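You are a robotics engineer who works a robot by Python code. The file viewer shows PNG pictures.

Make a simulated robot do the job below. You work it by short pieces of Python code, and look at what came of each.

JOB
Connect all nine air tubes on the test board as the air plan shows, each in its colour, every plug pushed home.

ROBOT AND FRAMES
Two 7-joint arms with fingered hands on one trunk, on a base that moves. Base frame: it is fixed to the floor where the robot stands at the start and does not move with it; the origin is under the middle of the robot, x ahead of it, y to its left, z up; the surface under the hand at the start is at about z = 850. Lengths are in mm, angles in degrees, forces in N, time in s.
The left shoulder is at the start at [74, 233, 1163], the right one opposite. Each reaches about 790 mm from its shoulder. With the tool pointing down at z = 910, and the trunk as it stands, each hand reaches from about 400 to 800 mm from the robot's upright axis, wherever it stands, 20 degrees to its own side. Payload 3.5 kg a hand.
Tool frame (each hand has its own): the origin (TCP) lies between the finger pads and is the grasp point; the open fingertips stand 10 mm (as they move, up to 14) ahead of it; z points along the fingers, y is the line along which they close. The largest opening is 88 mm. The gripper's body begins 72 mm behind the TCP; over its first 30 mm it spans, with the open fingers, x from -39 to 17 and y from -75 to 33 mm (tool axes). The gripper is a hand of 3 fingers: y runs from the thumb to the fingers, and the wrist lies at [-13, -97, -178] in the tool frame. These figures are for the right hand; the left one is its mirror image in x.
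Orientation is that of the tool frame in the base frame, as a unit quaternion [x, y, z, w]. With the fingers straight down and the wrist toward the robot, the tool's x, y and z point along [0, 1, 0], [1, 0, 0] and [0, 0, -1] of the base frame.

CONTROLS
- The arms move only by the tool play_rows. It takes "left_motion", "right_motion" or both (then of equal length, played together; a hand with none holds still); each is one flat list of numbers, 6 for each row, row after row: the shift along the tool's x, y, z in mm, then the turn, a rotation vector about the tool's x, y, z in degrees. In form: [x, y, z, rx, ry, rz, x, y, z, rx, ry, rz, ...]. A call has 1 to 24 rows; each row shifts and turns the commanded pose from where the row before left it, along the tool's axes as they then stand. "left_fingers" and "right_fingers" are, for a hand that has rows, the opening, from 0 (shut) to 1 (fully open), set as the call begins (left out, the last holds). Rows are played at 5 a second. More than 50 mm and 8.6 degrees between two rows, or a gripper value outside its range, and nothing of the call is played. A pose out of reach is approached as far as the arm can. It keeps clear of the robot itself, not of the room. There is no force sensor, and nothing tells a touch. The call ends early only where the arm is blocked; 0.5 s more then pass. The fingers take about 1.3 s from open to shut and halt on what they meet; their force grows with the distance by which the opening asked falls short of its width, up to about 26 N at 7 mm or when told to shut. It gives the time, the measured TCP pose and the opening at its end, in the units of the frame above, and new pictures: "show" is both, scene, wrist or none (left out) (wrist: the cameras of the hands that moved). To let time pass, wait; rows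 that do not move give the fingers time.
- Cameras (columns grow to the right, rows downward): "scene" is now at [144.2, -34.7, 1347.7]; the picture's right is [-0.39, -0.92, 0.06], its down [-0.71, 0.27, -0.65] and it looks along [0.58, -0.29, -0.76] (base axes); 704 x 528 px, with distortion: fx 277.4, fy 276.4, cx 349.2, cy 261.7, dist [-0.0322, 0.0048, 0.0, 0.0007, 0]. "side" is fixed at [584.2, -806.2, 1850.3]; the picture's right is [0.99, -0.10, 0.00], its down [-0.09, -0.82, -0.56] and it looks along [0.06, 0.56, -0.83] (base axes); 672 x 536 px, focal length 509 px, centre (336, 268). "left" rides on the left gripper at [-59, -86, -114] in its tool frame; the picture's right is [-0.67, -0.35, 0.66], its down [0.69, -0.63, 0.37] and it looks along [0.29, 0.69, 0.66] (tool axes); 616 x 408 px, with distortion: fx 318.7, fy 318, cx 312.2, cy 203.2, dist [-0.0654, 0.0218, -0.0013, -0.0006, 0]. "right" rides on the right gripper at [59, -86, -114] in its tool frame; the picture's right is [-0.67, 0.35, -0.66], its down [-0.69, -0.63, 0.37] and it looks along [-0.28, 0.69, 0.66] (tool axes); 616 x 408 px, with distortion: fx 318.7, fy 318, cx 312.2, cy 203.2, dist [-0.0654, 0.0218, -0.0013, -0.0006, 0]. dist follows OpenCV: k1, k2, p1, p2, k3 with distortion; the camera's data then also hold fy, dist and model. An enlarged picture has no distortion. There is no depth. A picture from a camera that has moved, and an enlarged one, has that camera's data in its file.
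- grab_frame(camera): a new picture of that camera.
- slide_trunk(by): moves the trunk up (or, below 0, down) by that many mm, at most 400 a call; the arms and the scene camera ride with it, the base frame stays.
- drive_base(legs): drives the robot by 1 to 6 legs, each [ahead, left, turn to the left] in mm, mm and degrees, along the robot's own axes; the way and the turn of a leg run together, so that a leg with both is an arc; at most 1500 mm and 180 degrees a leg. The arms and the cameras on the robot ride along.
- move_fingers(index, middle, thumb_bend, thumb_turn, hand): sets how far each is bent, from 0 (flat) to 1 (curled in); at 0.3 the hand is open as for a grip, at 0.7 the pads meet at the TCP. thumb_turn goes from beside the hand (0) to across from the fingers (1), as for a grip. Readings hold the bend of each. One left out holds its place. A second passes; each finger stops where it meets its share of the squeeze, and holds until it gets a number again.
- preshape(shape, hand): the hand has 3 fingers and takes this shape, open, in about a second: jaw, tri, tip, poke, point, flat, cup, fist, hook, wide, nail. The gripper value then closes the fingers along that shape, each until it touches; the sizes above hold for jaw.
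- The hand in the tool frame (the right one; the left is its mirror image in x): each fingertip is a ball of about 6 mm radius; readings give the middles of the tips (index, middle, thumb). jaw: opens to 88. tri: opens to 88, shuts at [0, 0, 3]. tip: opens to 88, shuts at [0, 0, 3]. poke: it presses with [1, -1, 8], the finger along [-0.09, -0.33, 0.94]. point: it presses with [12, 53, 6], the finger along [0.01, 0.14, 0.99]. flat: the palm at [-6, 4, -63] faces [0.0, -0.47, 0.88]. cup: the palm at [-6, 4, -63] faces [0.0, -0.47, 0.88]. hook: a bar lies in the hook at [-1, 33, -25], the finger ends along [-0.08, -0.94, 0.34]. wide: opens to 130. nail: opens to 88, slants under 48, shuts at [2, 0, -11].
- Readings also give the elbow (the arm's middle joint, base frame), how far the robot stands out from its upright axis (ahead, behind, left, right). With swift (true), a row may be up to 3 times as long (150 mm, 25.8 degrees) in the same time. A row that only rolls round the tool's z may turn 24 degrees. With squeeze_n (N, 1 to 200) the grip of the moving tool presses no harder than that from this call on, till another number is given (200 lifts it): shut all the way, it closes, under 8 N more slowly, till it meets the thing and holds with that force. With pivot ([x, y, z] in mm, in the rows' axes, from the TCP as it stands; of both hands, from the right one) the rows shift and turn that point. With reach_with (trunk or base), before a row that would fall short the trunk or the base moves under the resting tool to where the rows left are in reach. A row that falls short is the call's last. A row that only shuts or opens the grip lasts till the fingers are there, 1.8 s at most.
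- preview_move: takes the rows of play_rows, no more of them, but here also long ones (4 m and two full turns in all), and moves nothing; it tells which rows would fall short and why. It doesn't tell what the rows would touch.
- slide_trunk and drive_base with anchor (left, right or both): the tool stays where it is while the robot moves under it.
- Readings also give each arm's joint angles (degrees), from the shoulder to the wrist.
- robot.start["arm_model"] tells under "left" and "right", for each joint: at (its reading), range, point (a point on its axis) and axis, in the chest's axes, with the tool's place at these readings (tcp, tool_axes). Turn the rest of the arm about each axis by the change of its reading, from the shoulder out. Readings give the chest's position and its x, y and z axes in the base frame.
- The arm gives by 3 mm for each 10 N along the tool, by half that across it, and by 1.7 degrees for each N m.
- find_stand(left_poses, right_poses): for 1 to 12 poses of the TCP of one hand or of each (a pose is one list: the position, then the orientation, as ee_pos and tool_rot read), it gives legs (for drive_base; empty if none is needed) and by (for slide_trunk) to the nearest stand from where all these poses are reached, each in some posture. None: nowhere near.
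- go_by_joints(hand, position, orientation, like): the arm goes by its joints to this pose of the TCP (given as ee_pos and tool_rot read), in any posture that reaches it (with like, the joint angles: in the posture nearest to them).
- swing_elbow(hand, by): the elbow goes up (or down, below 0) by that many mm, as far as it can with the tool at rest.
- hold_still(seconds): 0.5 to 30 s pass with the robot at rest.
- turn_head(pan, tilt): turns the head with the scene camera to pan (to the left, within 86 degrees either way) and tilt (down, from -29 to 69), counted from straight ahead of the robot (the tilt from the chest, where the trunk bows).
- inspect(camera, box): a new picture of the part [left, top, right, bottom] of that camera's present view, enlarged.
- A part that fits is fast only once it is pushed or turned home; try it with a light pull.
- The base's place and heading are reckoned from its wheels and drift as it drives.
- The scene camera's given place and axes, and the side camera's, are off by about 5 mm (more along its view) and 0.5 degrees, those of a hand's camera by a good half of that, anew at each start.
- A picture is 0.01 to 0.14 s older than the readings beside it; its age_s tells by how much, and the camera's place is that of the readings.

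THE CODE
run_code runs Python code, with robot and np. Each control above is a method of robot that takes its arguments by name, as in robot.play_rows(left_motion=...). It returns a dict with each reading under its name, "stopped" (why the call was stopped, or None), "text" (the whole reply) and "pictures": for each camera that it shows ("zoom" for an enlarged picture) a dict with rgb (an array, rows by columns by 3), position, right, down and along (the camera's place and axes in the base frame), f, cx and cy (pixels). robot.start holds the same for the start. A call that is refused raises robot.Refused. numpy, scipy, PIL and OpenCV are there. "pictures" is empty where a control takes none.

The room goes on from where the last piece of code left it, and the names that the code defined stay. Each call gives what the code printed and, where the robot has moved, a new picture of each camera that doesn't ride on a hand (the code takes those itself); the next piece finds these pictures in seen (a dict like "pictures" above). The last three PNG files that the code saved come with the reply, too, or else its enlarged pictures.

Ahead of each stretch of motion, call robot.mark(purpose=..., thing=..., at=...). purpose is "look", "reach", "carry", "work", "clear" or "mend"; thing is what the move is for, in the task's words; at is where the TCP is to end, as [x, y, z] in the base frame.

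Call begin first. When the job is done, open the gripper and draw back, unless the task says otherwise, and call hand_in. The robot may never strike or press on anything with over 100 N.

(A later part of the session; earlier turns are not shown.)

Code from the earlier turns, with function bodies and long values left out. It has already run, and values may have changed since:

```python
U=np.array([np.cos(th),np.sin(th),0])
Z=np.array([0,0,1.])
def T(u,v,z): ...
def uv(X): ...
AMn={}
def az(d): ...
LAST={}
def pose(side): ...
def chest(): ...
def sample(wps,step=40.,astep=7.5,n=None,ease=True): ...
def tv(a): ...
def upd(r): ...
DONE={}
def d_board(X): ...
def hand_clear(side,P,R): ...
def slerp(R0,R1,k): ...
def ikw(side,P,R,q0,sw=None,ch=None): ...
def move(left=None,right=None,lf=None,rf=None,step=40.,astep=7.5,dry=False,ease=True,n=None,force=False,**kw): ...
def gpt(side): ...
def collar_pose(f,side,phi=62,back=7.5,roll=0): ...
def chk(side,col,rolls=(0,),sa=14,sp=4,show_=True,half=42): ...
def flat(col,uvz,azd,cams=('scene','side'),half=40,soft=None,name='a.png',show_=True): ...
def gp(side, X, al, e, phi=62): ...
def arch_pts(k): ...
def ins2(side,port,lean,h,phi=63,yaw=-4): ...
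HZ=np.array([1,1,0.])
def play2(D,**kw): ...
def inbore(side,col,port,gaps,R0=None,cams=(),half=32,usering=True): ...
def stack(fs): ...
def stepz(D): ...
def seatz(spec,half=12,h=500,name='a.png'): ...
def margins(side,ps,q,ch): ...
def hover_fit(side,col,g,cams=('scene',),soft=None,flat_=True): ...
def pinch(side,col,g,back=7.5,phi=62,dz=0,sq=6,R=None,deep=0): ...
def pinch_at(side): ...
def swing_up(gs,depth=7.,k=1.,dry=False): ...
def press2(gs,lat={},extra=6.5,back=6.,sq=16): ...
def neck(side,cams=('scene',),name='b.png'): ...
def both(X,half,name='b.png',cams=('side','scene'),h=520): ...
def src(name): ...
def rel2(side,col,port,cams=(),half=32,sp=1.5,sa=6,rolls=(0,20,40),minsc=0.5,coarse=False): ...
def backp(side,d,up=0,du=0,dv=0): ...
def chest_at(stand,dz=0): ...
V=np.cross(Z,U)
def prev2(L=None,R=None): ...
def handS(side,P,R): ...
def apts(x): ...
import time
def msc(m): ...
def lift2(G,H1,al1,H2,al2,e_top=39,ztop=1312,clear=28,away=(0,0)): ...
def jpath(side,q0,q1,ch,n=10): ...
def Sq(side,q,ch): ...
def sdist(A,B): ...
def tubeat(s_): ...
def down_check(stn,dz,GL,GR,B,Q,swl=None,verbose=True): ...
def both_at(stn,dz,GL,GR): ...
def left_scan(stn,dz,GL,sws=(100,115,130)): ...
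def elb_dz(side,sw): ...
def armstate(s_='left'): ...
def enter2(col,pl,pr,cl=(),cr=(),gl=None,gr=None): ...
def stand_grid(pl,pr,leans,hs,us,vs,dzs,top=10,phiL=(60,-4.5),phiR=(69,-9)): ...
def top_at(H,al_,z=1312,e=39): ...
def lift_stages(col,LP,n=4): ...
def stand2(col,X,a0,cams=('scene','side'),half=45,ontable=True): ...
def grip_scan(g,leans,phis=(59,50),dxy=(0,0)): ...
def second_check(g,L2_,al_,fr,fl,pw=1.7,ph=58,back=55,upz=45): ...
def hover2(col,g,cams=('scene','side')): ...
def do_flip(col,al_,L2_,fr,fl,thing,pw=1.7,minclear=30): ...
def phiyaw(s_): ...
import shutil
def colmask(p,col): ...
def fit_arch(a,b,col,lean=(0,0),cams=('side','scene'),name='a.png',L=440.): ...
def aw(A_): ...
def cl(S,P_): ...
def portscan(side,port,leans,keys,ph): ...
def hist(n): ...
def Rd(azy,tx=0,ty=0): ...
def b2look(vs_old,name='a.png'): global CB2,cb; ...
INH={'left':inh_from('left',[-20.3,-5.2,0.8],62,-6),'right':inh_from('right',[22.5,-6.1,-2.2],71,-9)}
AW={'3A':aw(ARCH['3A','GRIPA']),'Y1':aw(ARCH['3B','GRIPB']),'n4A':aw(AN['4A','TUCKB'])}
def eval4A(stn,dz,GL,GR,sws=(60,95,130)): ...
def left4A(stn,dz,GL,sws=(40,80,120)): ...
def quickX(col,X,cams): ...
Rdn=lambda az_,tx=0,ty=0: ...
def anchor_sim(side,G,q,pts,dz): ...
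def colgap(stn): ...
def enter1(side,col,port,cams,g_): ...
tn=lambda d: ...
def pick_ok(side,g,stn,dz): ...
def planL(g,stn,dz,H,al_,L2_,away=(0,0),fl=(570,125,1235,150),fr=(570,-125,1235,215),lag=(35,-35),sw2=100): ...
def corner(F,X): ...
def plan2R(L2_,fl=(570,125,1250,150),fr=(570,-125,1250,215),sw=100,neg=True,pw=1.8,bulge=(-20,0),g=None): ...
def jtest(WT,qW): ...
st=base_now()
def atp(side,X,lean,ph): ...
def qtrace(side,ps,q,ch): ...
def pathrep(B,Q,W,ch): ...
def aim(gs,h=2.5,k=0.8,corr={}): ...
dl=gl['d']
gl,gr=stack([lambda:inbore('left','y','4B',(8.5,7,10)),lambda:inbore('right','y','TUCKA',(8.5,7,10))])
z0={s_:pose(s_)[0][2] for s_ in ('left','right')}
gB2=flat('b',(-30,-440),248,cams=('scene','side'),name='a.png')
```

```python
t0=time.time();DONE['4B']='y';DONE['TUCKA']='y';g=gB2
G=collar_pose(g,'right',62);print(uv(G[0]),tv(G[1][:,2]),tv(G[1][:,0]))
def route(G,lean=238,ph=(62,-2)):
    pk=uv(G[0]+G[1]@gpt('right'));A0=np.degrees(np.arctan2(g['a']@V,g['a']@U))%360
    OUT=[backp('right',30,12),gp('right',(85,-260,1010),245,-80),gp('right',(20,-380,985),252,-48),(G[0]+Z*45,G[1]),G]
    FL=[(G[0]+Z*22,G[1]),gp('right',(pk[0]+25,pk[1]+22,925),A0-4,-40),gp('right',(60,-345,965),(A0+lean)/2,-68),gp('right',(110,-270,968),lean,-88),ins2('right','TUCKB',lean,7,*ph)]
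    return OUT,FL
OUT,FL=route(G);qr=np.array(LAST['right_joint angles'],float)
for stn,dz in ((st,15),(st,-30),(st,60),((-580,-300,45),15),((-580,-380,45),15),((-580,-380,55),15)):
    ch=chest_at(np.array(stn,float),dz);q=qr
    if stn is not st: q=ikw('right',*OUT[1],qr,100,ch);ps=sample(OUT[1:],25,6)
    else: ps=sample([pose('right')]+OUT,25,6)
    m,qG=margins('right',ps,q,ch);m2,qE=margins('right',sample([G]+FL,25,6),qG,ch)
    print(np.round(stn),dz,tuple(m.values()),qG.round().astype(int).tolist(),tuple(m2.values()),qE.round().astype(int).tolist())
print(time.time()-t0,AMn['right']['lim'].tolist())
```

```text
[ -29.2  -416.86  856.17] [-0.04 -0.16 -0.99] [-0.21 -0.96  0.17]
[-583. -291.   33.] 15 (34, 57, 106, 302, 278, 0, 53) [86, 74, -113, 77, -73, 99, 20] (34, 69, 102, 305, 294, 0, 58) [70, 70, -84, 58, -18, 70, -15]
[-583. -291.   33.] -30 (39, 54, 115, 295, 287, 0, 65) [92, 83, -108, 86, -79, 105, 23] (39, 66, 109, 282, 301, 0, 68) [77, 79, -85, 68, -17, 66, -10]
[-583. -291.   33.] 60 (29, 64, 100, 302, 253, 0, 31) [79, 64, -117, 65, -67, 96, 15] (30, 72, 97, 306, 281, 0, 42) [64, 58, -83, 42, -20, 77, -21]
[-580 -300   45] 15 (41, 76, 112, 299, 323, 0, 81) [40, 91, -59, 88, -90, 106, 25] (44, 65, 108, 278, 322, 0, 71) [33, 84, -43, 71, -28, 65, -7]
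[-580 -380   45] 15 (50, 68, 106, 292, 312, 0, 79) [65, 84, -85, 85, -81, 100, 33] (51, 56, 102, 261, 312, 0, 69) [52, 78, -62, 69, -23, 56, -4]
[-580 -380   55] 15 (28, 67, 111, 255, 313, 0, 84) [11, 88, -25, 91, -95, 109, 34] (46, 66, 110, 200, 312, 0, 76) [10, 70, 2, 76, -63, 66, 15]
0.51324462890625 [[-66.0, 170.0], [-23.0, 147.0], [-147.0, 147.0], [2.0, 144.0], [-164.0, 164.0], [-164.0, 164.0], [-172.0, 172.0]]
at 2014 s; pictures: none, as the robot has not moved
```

```python
PHL=phiyaw('left');G=collar_pose(gB2,'right',62)
WL=[backp('left',28,6),atp('left',(-105,-105,950),228,PHL),atp('left',(-190,-110,1020),212,PHL),atp('left',(-235,-85,1120),200,PHL)]
WR=[backp('right',28,12),gp('right',(88,-255,1010),245,-80),gp('right',(20,-380,985),252,-48),(G[0]-G[1][:,2]*32,G[1])]
B={s_:pose(s_) for s_ in ('left','right')};Q={s_:np.array(LAST[s_+'_joint angles'],float) for s_ in B}
pathrep(B,Q,{'left':WL,'right':WR},chest());t=prev2(WL,WR);print(t)
if t.startswith('every'):
    robot.mark(purpose='clear',thing='yellow tube (4B - TUCK A)',at=WL[-1][0].tolist())
    upd(robot.play_rows(left_motion=[0]*6,right_motion=[0]*6,left_fingers=0.25,right_fingers=0.25))
    move(left=WL[:1],right=WR[:1],step=10)
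    both(T(40,-110,960),150,'c.png');print(LAST['left_fingertips'],LAST['right_fingertips'])
```

```text
left {'lim': 1, 'q6': -88, 'q6max': 0, 'stand': 101, 'body': 75, 'err': 0, 'elb': 76} dq 7 [124, 59, -103, 143, 24, -53, 56] sw 125
   Y1 [33, 50, 65, 72, 80, 90, 99, 108, 118, 129, 140, 151, 160, 168, 175, 183, 190, 198, 202] 
   3A 24 board [183, 199, 214, 230, 245, 252]
right {'lim': 34, 'q6': 56, 'q6max': 102, 'stand': 302, 'body': 280, 'err': 0, 'elb': 55} dq 8 [90, 77, -113, 81, -75, 102, 21] sw 124
   Y1 [70, 53, 44, 43, 44, 51, 54, 62, 70, 79, 91, 103, 113, 120, 126, 131, 136, 129, 120] 
   3A 62 board [121, 119, 113, 99, 83, 76]
apart 75 chord [163, 165, 178, 196, 217, 238, 255, 271, 285, 299, 313, 328, 341, 355, 372, 391, 412, 434, 446]
every row is in reach
left t 2016.7 at [-31.44 -77.25 936.8 ] miss [1.79 1.48 1.1 ] 0.51 deg grip 22.4 q [  98    8 -102   79   38  -85   68] elbow [-359.   32. 1148.]
right t 2016.7 at [ 111.75 -161.18  937.8 ] miss [ 1.21 -1.16 -0.3 ] 0.20 deg grip 22.7 q [ 72  65 -84  63 -14  56  -7] elbow [ -99. -510. 1141.]
[[-2.0, 17.3, -10.3], [7.9, -2.9, -40.2], [-1.8, -17.9, -12.1]] [[2.4, 16.8, -9.8], [-7.4, -4.1, -38.8], [2.3, -18.4, -11.1]]
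at 2017 s; pictures: scene, side, c.png
```

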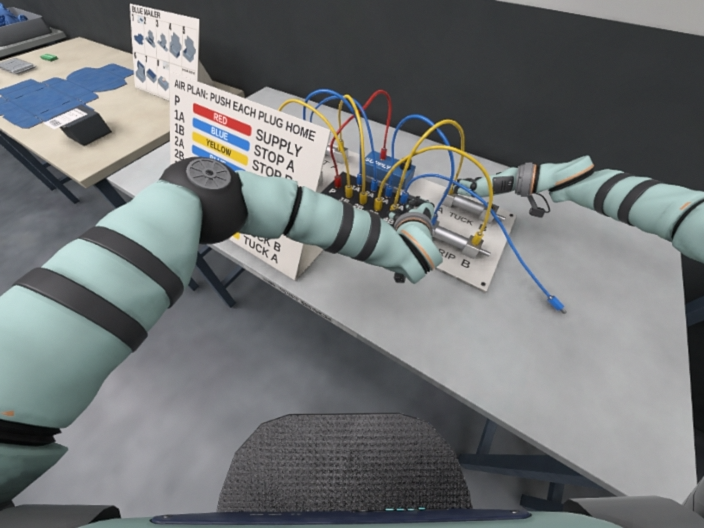

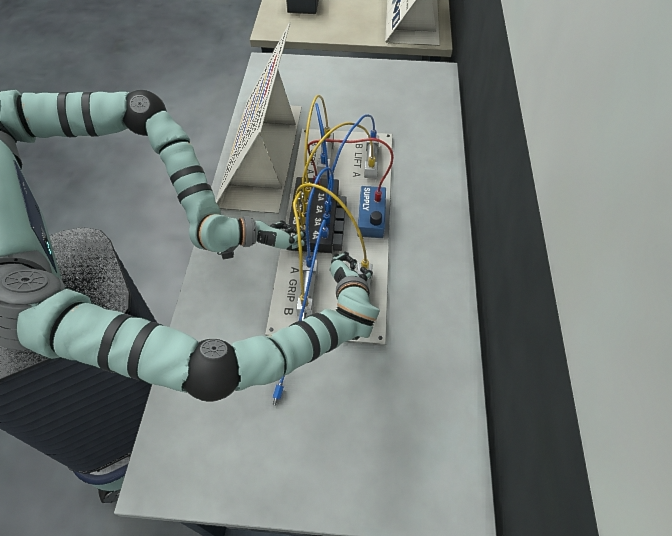

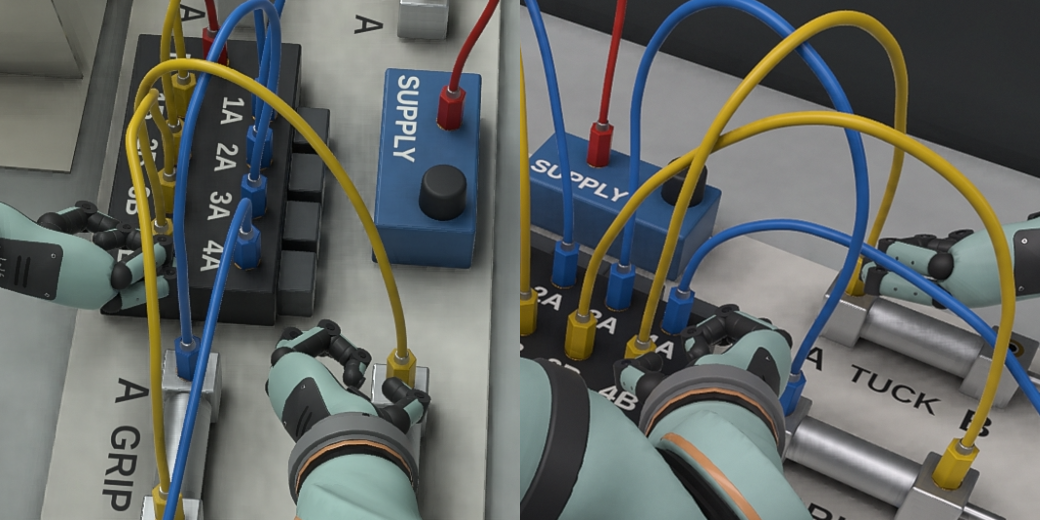

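```python
WL=[atp('left',(-100,-105,952),228,PHL),atp('left',(-150,-95,1020),210,PHL),atp('left',(-165,-70,1110),192,PHL)]
WR=WR[1:]
B={s_:pose(s_) for s_ in ('left','right')};Q={s_:np.array(LAST[s_+'_joint angles'],float) for s_ in B}
Qe=pathrep(B,Q,{'left':WL,'right':WR},chest());t=prev2(WL,WR);print(t)
if t.startswith('every') and Qe['left'][3]<135:
    robot.mark(purpose='reach',thing='blue tube (4A - TUCK B), free plug',at=G[0].tolist())
    move(left=WL,right=WR,step=28,astep=7)
    g1=hover_fit('right','b',gB2,cams=('scene','side'));print(tv(g1['X']-gB2['X']),LAST['right_fingertips'])
```

```text
left {'lim': 18, 'q6': -87, 'q6max': 0, 'stand': 81, 'body': 134, 'err': 0, 'elb': 81} dq 7 [120, 55, -105, 125, 5, -28, 53] sw 125
   Y1 [56, 68, 74, 80, 86, 91, 95, 99, 104, 109, 112, 115, 117, 120, 124, 129, 132] 
   3A 30 board [144, 155, 166, 177, 189, 194]
right {'lim': 32, 'q6': 59, 'q6max': 101, 'stand': 304, 'body': 289, 'err': 0, 'elb': 62} dq 5 [92, 76, -115, 80, -73, 101, 21] sw 126
   Y1 [53, 48, 47, 48, 52, 58, 66, 75, 87, 100, 111, 118, 125, 131, 135, 129, 120] 
   3A 66 board [121, 120, 115, 100, 84, 76]
apart 86 chord [173, 188, 205, 221, 239, 254, 269, 283, 297, 312, 326, 340, 355, 374, 394, 414, 425]
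every row is in reach
left t 2020.2 at [-156.12  -72.09 1106.8 ] miss [-0.58 -1.15 -1.3 ] 0.32 deg grip 22.4 q [ 120   55 -105  126    6  -30   53] elbow [-513.  173. 1319.]
right t 2020.2 at [ -28.39 -413.26  887.8 ] miss [-0.33 -1.57  0.07] 0.49 deg grip 22.7 q [  90   77 -114   81  -74  101   21] elbow [-114. -550. 1219.]
 [ -34.79 -437.91  860.11] a [-0.191, -0.928, -0.32] tip [ -40.02 -463.33  851.34] inl 0.59 n 111 sc 16.3 sd [0.33 0.19 0.59] [0.51 0.41 0.81] off [[0.0, 0.0], [-1.1, -3.0], [2.0, -2.2]]
[-4.19 -0.95  1.23] [[2.4, 16.8, -9.8], [-7.4, -4.1, -38.8], [2.3, -18.4, -11.1]]
at 2020 s; pictures: scene, side, a.png
```

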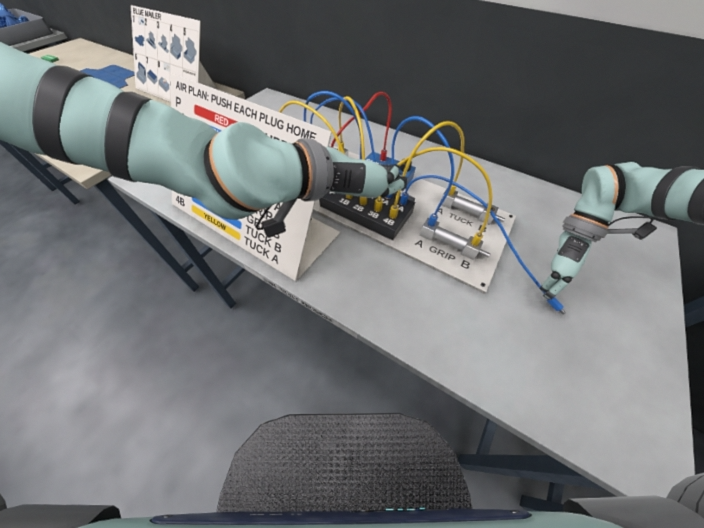

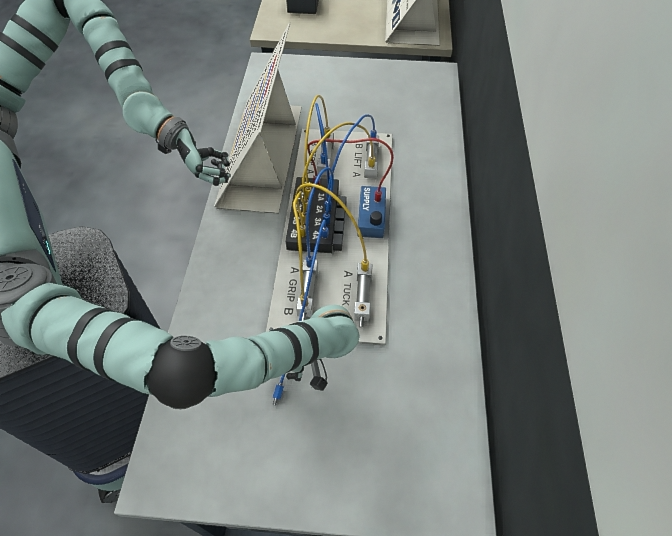

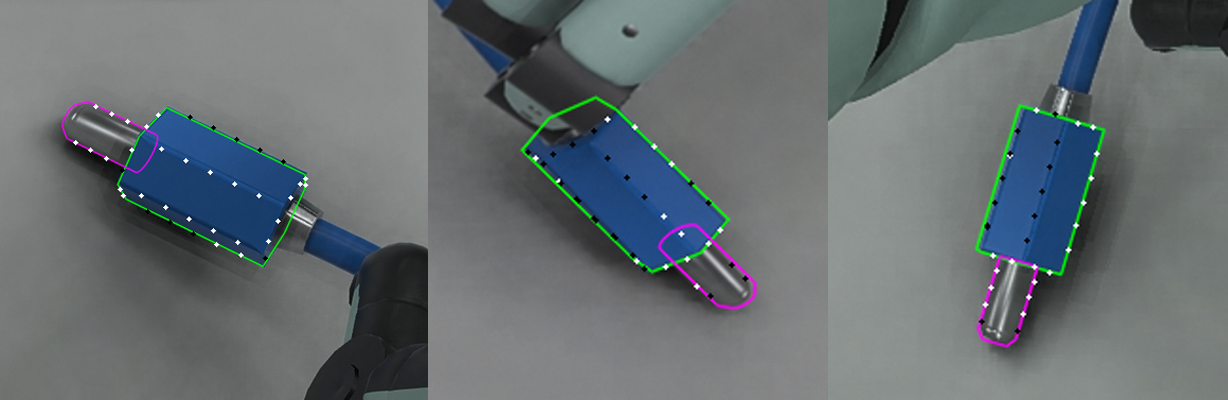

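```python
gq=dict(g1);gq['X']=g1['X']+U*0.7
G=collar_pose(gq,'right',61)
gR=pinch('right','b',gq,R=G[1],dz=-1.5,sq=10);neck('right');print(phiyaw('right'))
```

```text
right t 2021.4 at [ -33.   -417.35  855.8 ] miss [ 0.04  0.59 -0.16] 0.27 deg grip 22.7 q [  86   75 -113   80  -74   97   22] elbow [-108. -542. 1202.]
[[8.5, 3.4, -9.8], [-6.9, -2.4, -45.0], [2.3, -9.6, -12.2]]
 [ -29.23 -439.23  863.39] a [0.097, -0.944, -0.314] tip [ -26.56 -465.11  854.78] inl 0.96 n 26 sc 11.8 sd [1.01 0.67 1.47] [0.8  3.03 2.43] off [[0.0, 0.0]]
  centre [21.63 -8.19 -3.6 ] phi 60.6 yaw -16.7 off-flat -15 tips in plug [[-5.9, 3.7, -17.2], [4.3, -6.3, -19.8]] inl 0.96 n 26
  tube at [  4.1  -2.1 -13.5]
(np.float64(60.60590418613), np.float64(-16.71931475430835))
at 2024 s; pictures: scene, side, a.png, b.png
```

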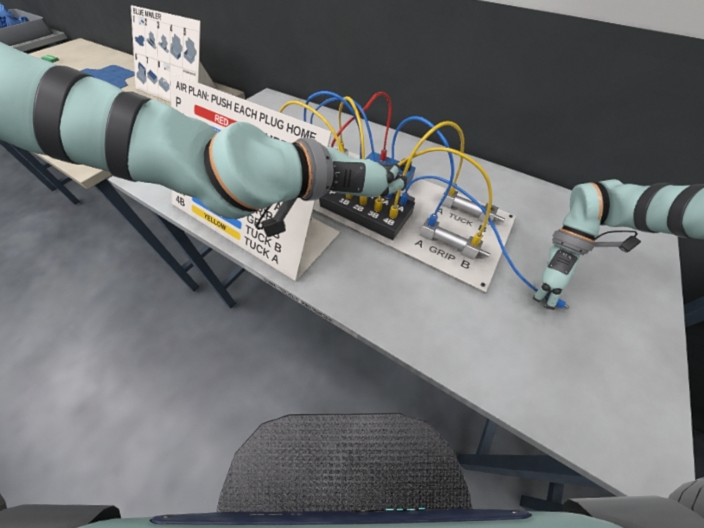

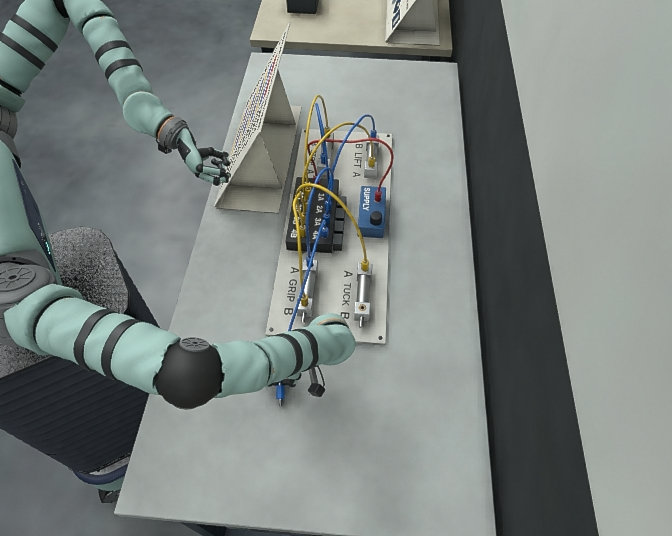

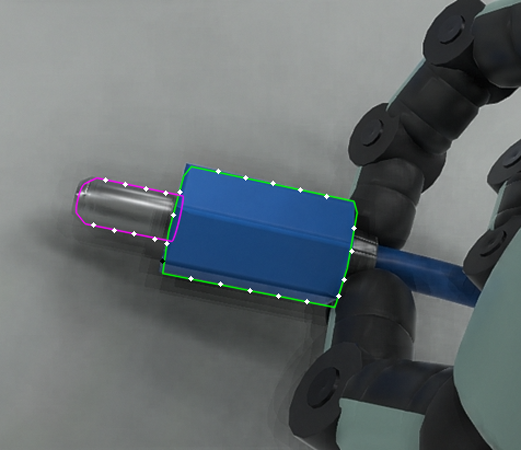

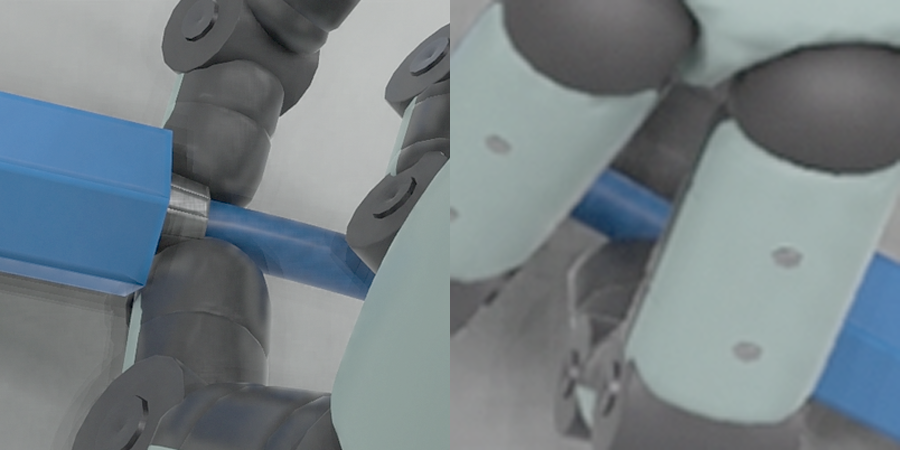

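```python
P,R=pose('right');pk=pinch_at('right');print(pk)
robot.mark(purpose='carry',thing='blue tube (4A - TUCK B)',at=[float(v) for v in T(125,-246,945)])
FL=[(P+Z*20+U*4,R),gp('right',(0,-400,915),256,-38)]
print(prev2(None,FL))
move(right=FL,step=10,astep=4,squeeze_n=12)
g_=chk('right','b',rolls=(0,20,40));print(tubeat('right'),phiyaw('right'),LAST['right_fingertips']);neck('right',cams=());shutil.copy('b.png','c.png')
both(T(30,-270,950),190,'b.png')
```

```text
[ -30.15 -418.34  865.21]
every row is in reach
right t 2025.9 at [  -1.42 -393.86  906.1 ] miss [ 0.63  1.98 -0.38] 0.57 deg grip 0.6 q [  86   83 -106   80  -65   95   10] elbow [-125. -577. 1220.]
 [  -0.07 -415.81  903.98] a [0.067, -0.791, -0.608] tip [   1.76 -437.49  887.33] inl 0.92 n 38 sc 9.8 sd [0.57 0.73 0.79] [0.78 2.22 1.18] off [[0.0, 0.0]]
  centre [21.04 -6.58 -1.33] phi 60.5 yaw -14.6 off-flat 19 tips in plug [[-2.8, 4.6, -21.9], [2.0, -9.4, -21.3]] inl 0.92 n 38
[  3.3  -1.3 -11.3] (np.float64(60.49934684728973), np.float64(-14.552595692424882)) [[3.2, 4.0, -10.1], [-7.3, -2.7, -49.5], [0.4, -10.5, -11.6]]
at 2026 s; pictures: scene, side, a.png, c.png, b.png
```

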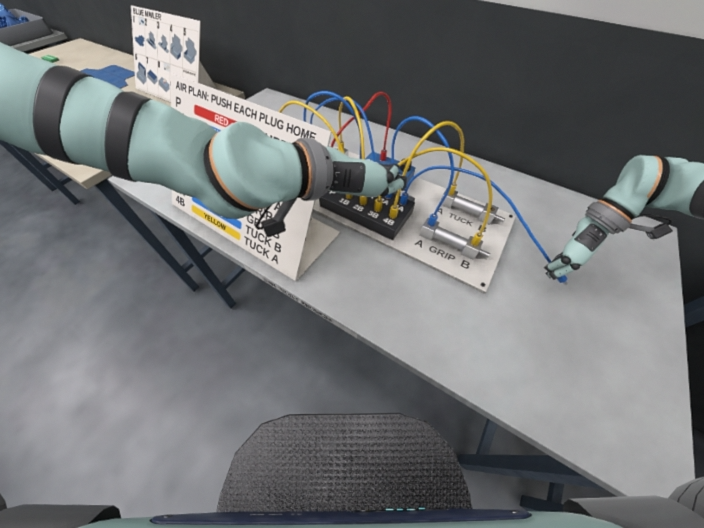

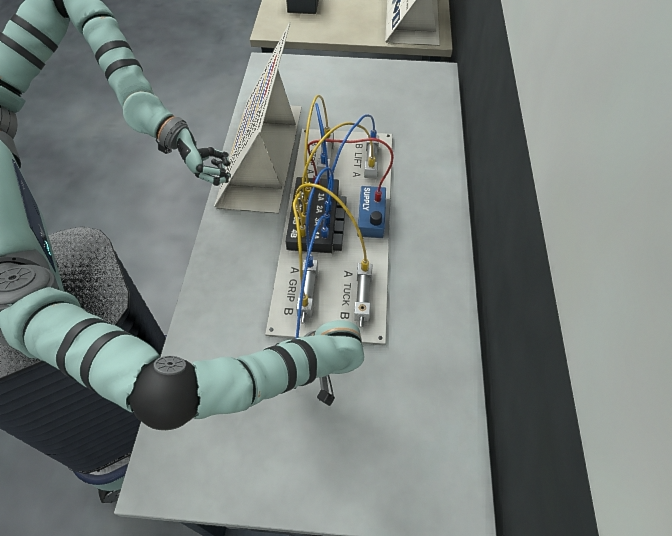

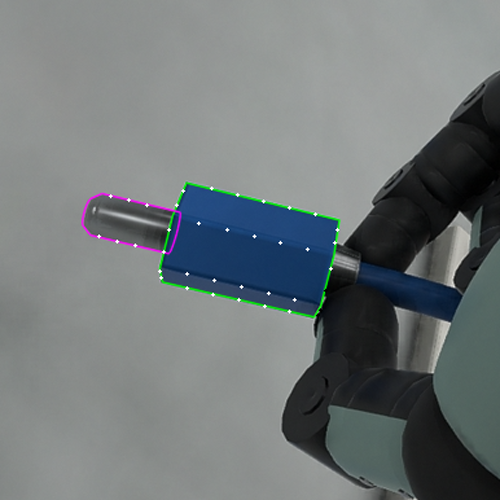

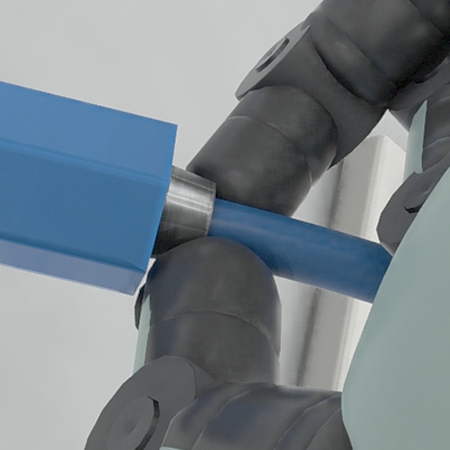

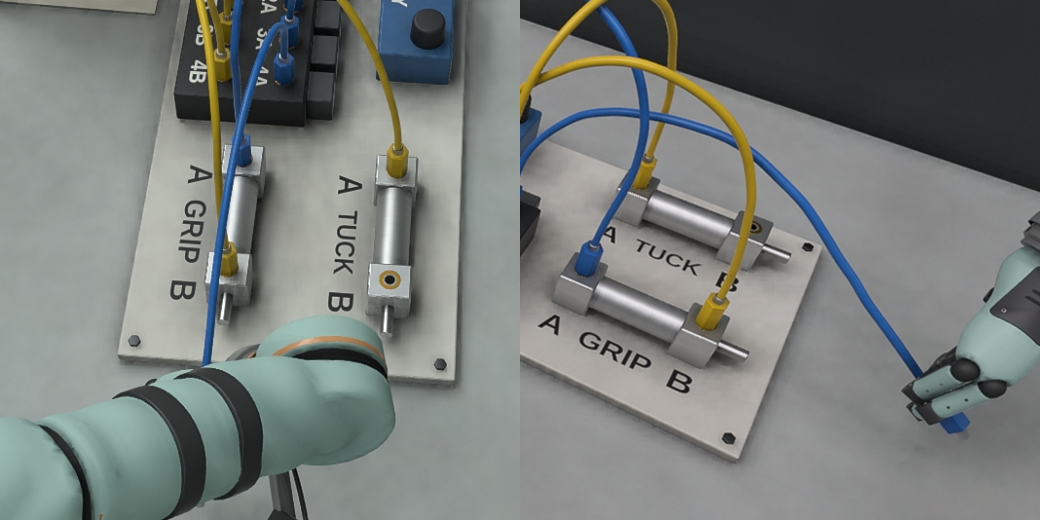

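```python
PHR=(62,-12);GR=ins2('right','TUCKB',238,9,*PHR);print(hand_clear('right',GR[0]-Z*24,GR[1]),uv(GR[0]+GR[1]@gpt('right')))
Pm,Rm=gp('right',(55,-345,950),250,-64)
FL=[(Pm,Rm),(GR[0]+Z*14-U*16-V*26,slerp(Rm,GR[1],.85)),GR]
PS=move(right=FL,dry=True,step=14,astep=4);SS=[handS('right',*p) for p in PS['right']]
print(min(cl(S,AW['Y1']) for S in SS),[int((d_board(S[:,:3])-S[:,3]).min()) for S in SS],[int(uv(p[0]+p[1]@(INH['right'][0]+INH['right'][1][:,2]*27.4))[2]) for p in PS['right']]);t=prev2(None,FL);print(t)
if t.startswith('every'):
    move(right=FL,step=14,astep=4)
    g_=chk('right','b',rolls=(0,20,40),show_=False);print(tubeat('right'),phiyaw('right'))
    gr=rel2('right','b','TUCKB',['scene']);both(T(70,-170,1000),190,'b.png');seatz([('scene','TUCKB'),('side','TUCKB')],half=20,h=400,name='c.png')
```

```text
board 19 (part 14) stand 367 [ 125.53 -244.55  950.44]
sim right rows 18 stand 298 table 61 board 43 lim 42 body 297 err 0.1 dq 4 (part 14) q [ 66.  69. -81.  58. -11.  69. -12.] sw 108
71 [85, 86, 85, 82, 78, 75, 71, 69, 68, 68, 70, 61, 52, 44, 39, 33, 25, 22] [889, 892, 896, 899, 902, 905, 907, 909, 911, 913, 915, 916, 917, 917, 917, 913, 905, 902]
every row is in reach
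right t 2029.9 at [ 128.57 -237.35  947.6 ] miss [ 0.24 -1.91 -1.06] 0.22 deg grip 0.7 q [ 66  71 -82  60  -9  68 -12] elbow [-113. -551. 1140.]
 [ 124.26 -247.97  928.43] a [0.075, -0.049, -0.996] tip [ 126.31 -249.33  901.14] inl 0.97 n 36 sc 11.5 sd [0.19 1.91 0.26] [0.74 3.51 1.06] off [[0.0, 0.0]]
  centre [21.13 -7.16 -1.16] phi 61.3 yaw -17.2 off-flat 24 tips in plug [[-2.6, 4.0, -22.4], [3.4, -9.5, -21.2]] inl 0.97 n 36
[  3.5  -1.  -10.8] (np.float64(61.34127721191858), np.float64(-17.16623005541201))
  ring right (array([-0.67, -0.11]), 0.89)
  ring scene (array([ 0.17, -0.05]), 0.51)
 [ 124.15 -248.03  929.25] a [0.078, -0.026, -0.997] tip [ 126.28 -248.74  901.94] inl 0.86 n 43 sc 15.0 sd [0.14 0.86 0.18] [0.47 2.01 0.89] off [[0.0, 0.0], [-0.0, 0.0]]
  centre [21.01 -7.11 -1.24] phi 60.1 yaw -16.4 off-flat 24 tips in plug [[-3.2, 4.1, -22.2], [2.9, -9.4, -21.1]] inl 0.86 n 43
tip - port [ 1.28 -2.74  8.57] gap 22.9 reading error [-0.08 -0.06  0.67]
at 2030 s; pictures: scene, side, a.png, b.png, c.png
```

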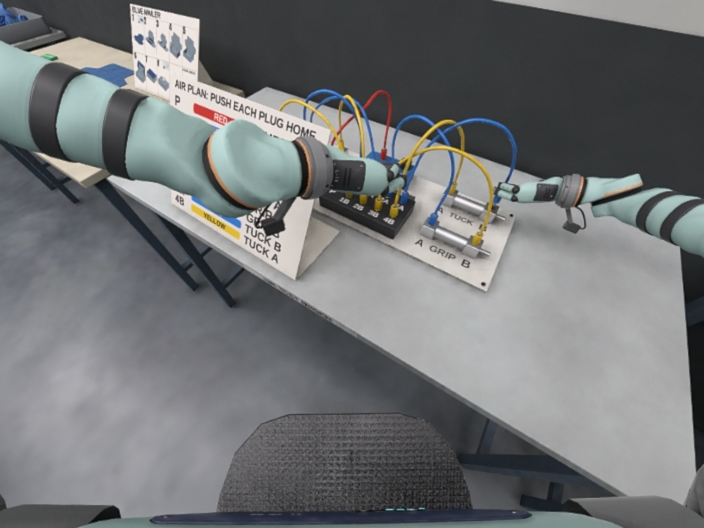

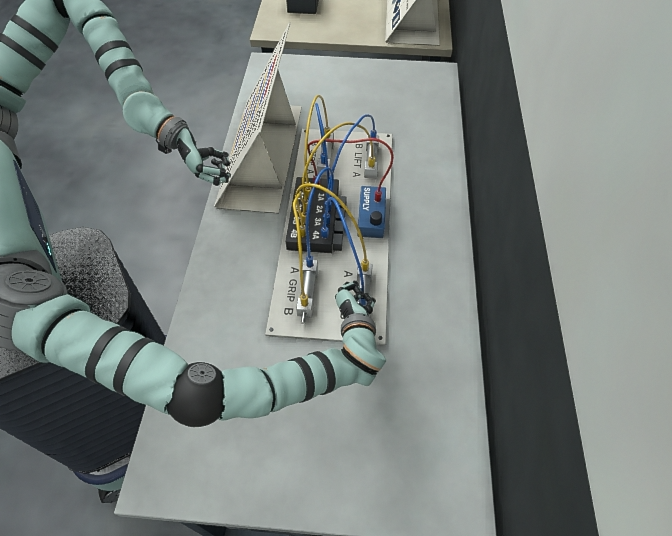

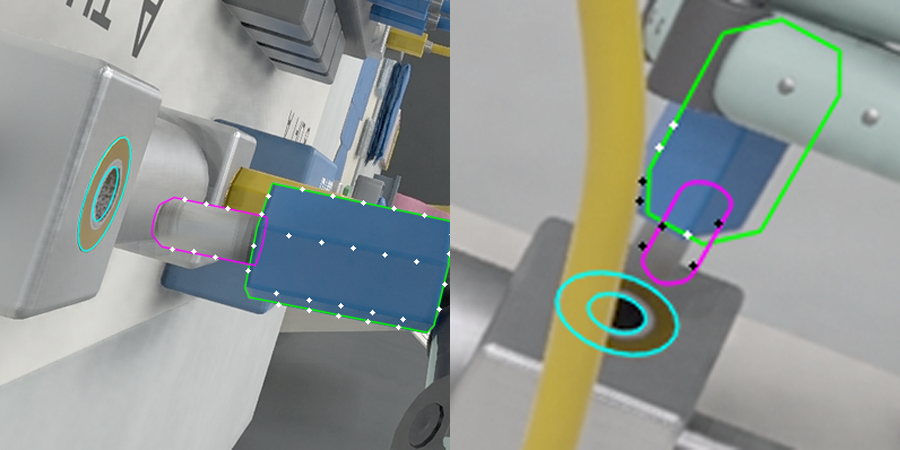

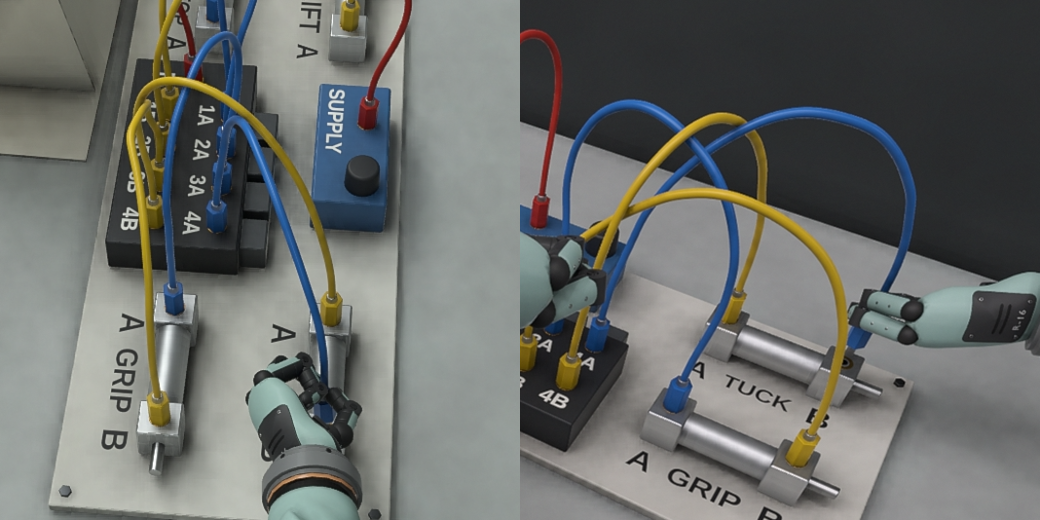

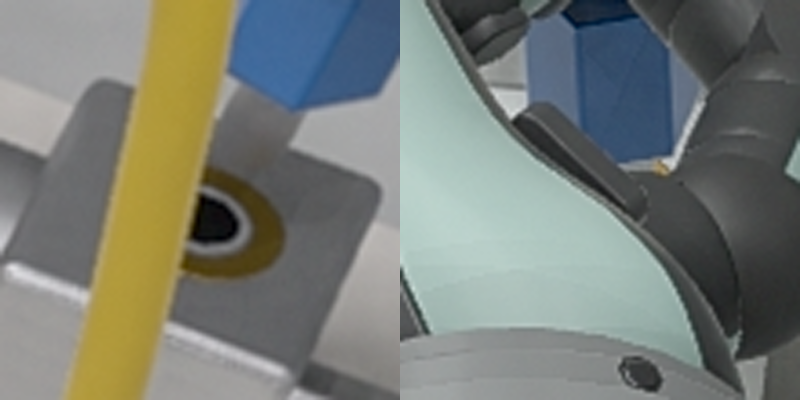

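```python
robot.mark(purpose='work',thing='blue tube plug into TUCK B',at=[float(v) for v in T(125,-246,930)])
aim({'right':gr},h=2.5,k=0.7,corr={'right':az(104)*1.9})
gr=rel2('right','b','TUCKB',['scene']);seatz([('right','TUCKB'),('scene','TUCKB')],half=14,h=450,name='c.png')
```

```text
right turn 3.3 home: board 18 (part 14) stand 367
  ring right (array([-0.33,  0.21]), 0.86)
  ring scene (array([-0.1 ,  0.22]), 0.51)
 [ 125.6  -245.96  923.9 ] a [0.02, -0.021, -1.0] tip [ 126.13 -246.54  896.51] inl 0.63 n 54 sc 11.8 sd [0.13 0.41 0.11] [0.36 0.86 0.89] off [[0.0, 0.0], [-0.1, -0.0]]
  centre [20.63 -6.14  0.57] phi 61.1 yaw -16.9 off-flat 23 tips in plug [[-0.6, 3.8, -22.5], [5.2, -9.8, -21.3]] inl 0.63 n 54
tip - port [ 1.13 -0.54  3.15] gap 17.5 reading error [-0.28 -0.06  0.27]
at 2031 s; pictures: scene, side, a.png, c.png
```

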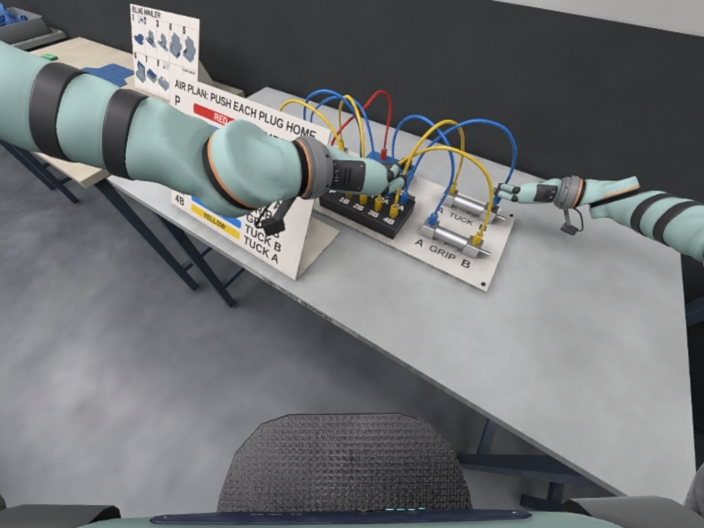

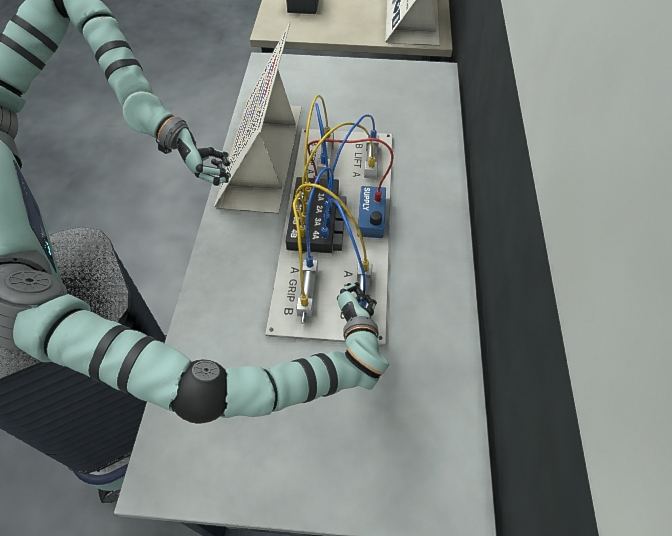

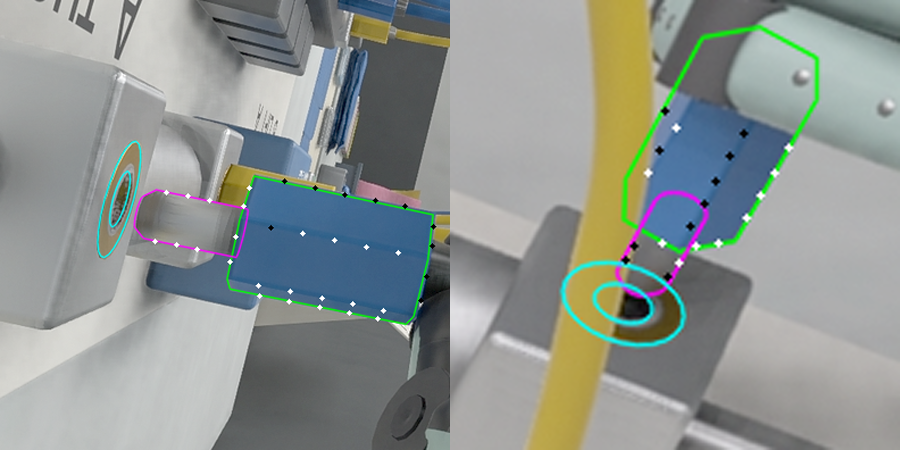

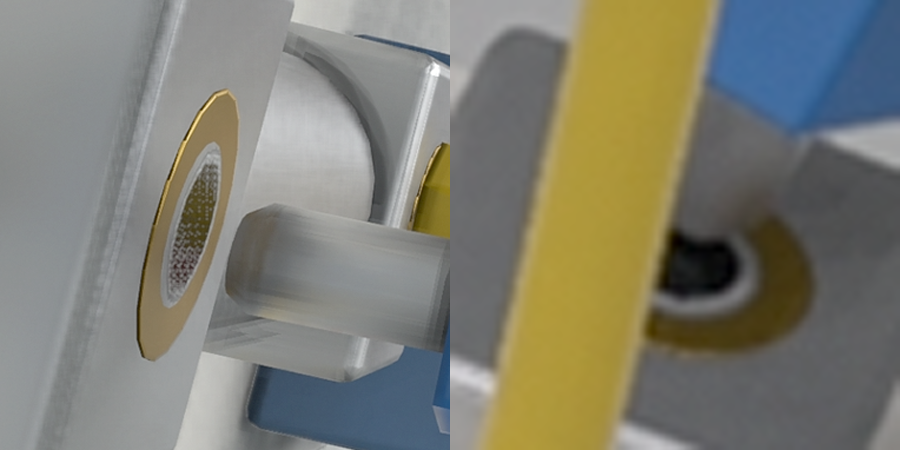

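```python
play2({'right':[-U*1.0,-Z*3.1,-Z*3.1]})
gr=rel2('right','b','TUCKB',[]);seatz([('right','TUCKB'),('scene','TUCKB')],half=14,h=450,name='c.png')
```

```text
t 2031.7 right asked [-1.   0.  -6.2] went [-2.4  1.1 -7. ] [[3.2, 4.0, -10.1], [0.4, -10.5, -11.6]]
  ring right (array([-0.33, -1.79]), 0.91)
 [ 124.72 -246.77  917.72] a [0.019, -0.023, -1.0] tip [ 125.23 -247.41  890.33] inl 0.97 n 36 sc 13.6 sd [0.14 1.57 0.23] [2.61 0.97 0.94] off [[0.0, 0.0]]
  centre [21.02 -6.97 -1.35] phi 61.3 yaw -17.0 off-flat 25 tips in plug [[2.0, 4.3, -22.2], [-6.6, -7.7, -21.0]] inl 0.97 n 36
tip - port [ 0.23 -1.41 -3.03] gap 11.4 reading error [1.66 0.07 0.75]
at 2032 s; pictures: scene, side, a.png, c.png
```

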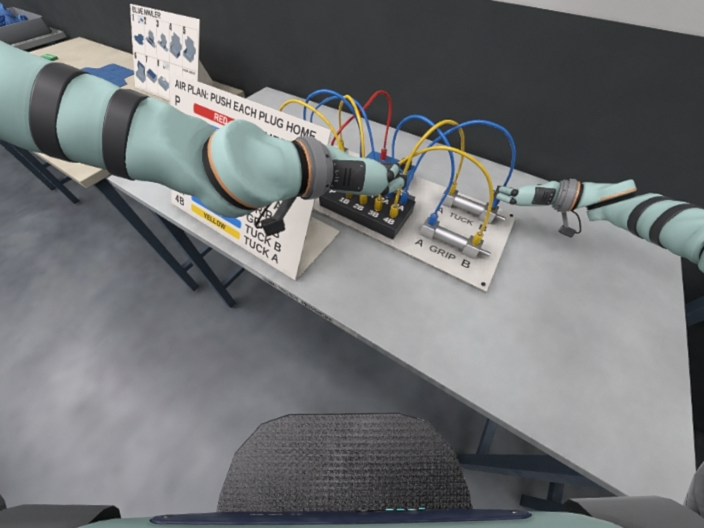

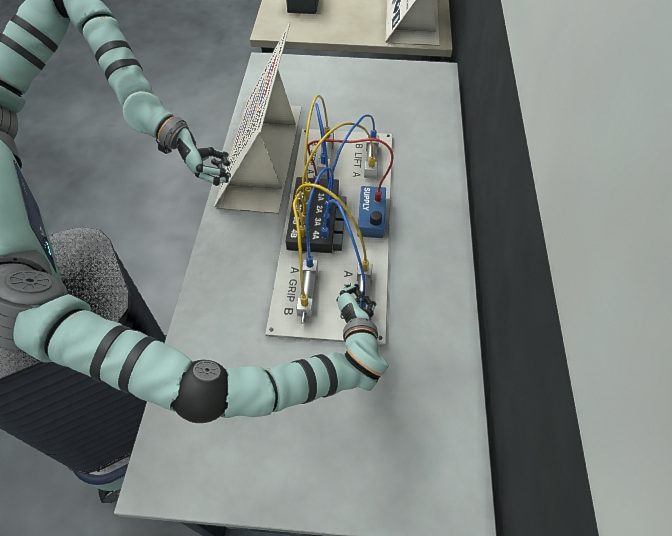

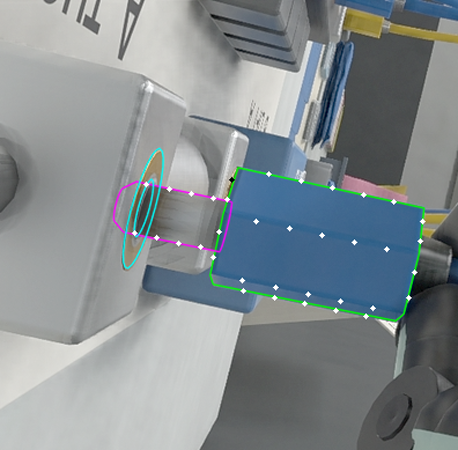

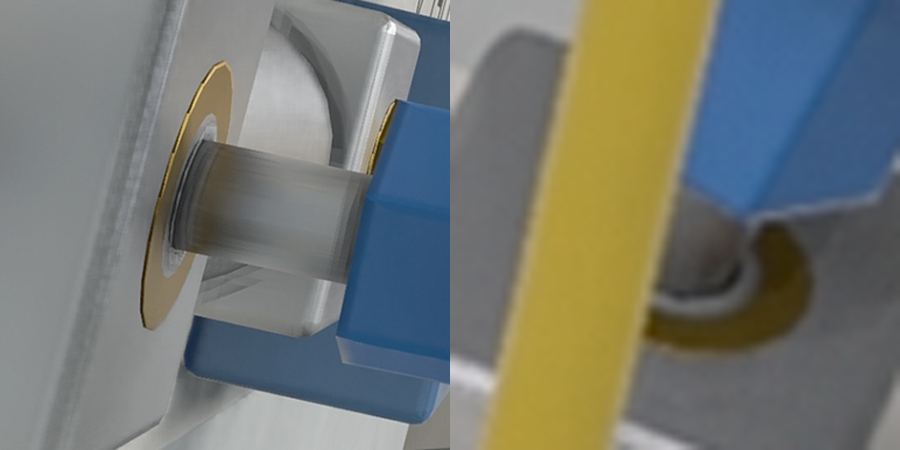

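```python
swing_up({'right':gr},depth=6.,k=0.6)
gr=inbore('right','b','TUCKB',(8.5,7,10));shutil.copy('a.png','c.png')
if 6.5<gr['gap']<11:
    press2({'right':gr},lat={'right':gr['a']*HZ*12},extra=6.5)
    seatz([('right','TUCKB'),('scene','TUCKB')],half=14,h=450,name='b.png');neck('right',cams=(),name='a.png')
```

```text
right turn 1.0 pushed home: board 14 (part 14) stand 364
sim right rows 4 stand 293 table 29 board 14 lim 49 body 292 err 0.2 dq 2 (part 14) q [ 64.  65. -82.  51.  -9.  75. -14.] sw 109
right TUCKB gap 9.0 a [0.019, 0.103, -0.995] soft [0.15]  centre [21.71 -9.08 -2.61] phi 55.6 yaw -13.4 off-flat 29 tips in plug [[8.2, 3.8, -21.6], [-6.9, 4.2, -21.7]] inl 0.93 n 28
t 2034.6 right asked [ 0.2  1.2 -9.5] went [ -0.2   0.6 -12.1] [[3.2, 3.7, -10.1], [-0.6, -9.6, -11.8]]
at 2035 s; pictures: scene, side, c.png, b.png, a.png
```

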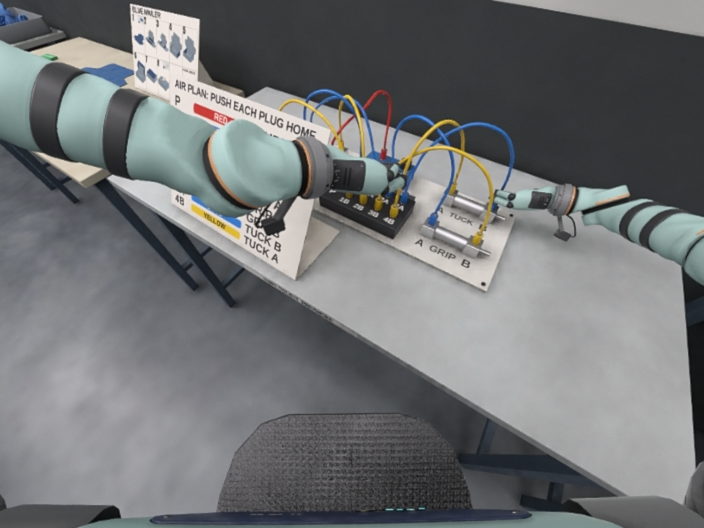

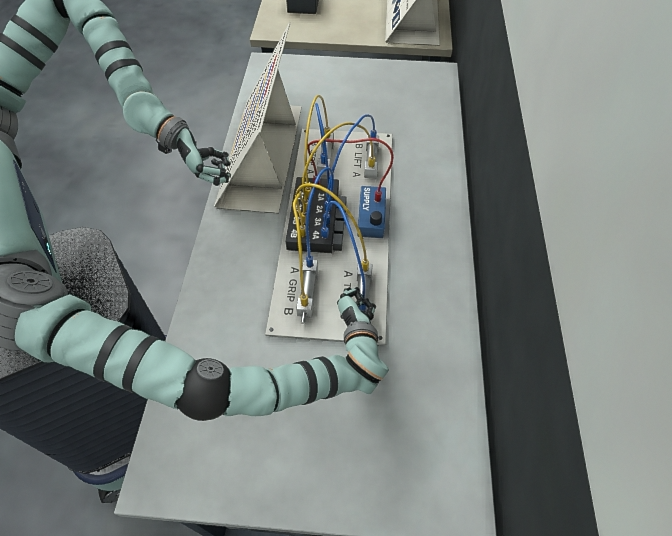

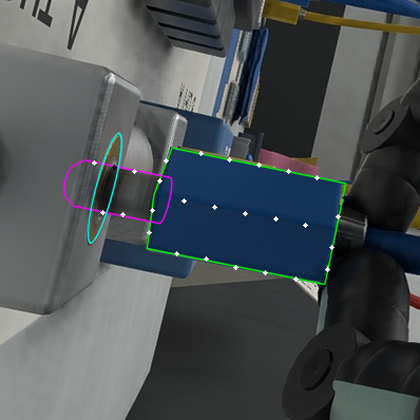

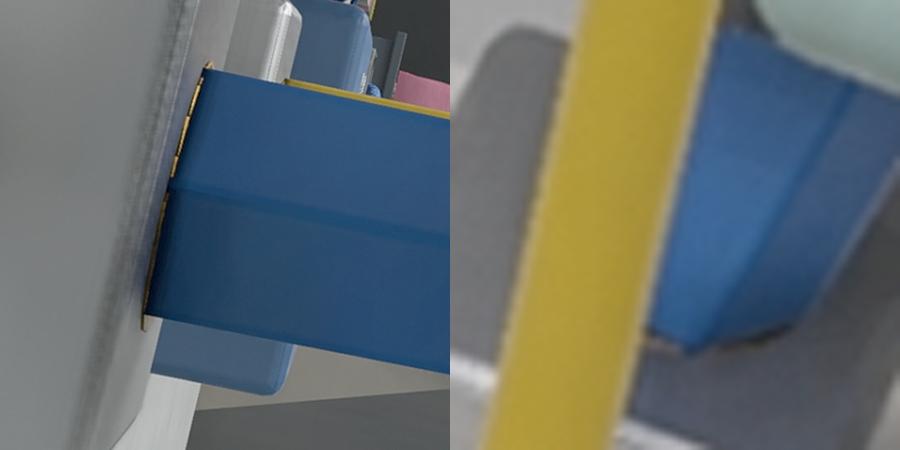

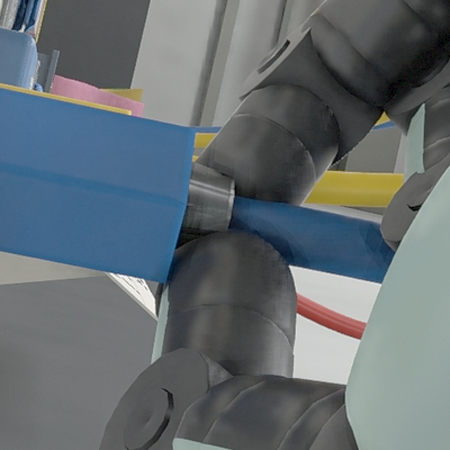

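```python
z0=pose('right')[0][2];stepz({'right':3.0});print(pose('right')[0][2]-z0)
seatz([('right','TUCKB'),('scene','TUCKB')],half=14,h=450,name='b.png'); neck('right',cams=(),name='a.png')
```

```text
3.5
at 2035 s; pictures: scene, side, b.png, a.png
```

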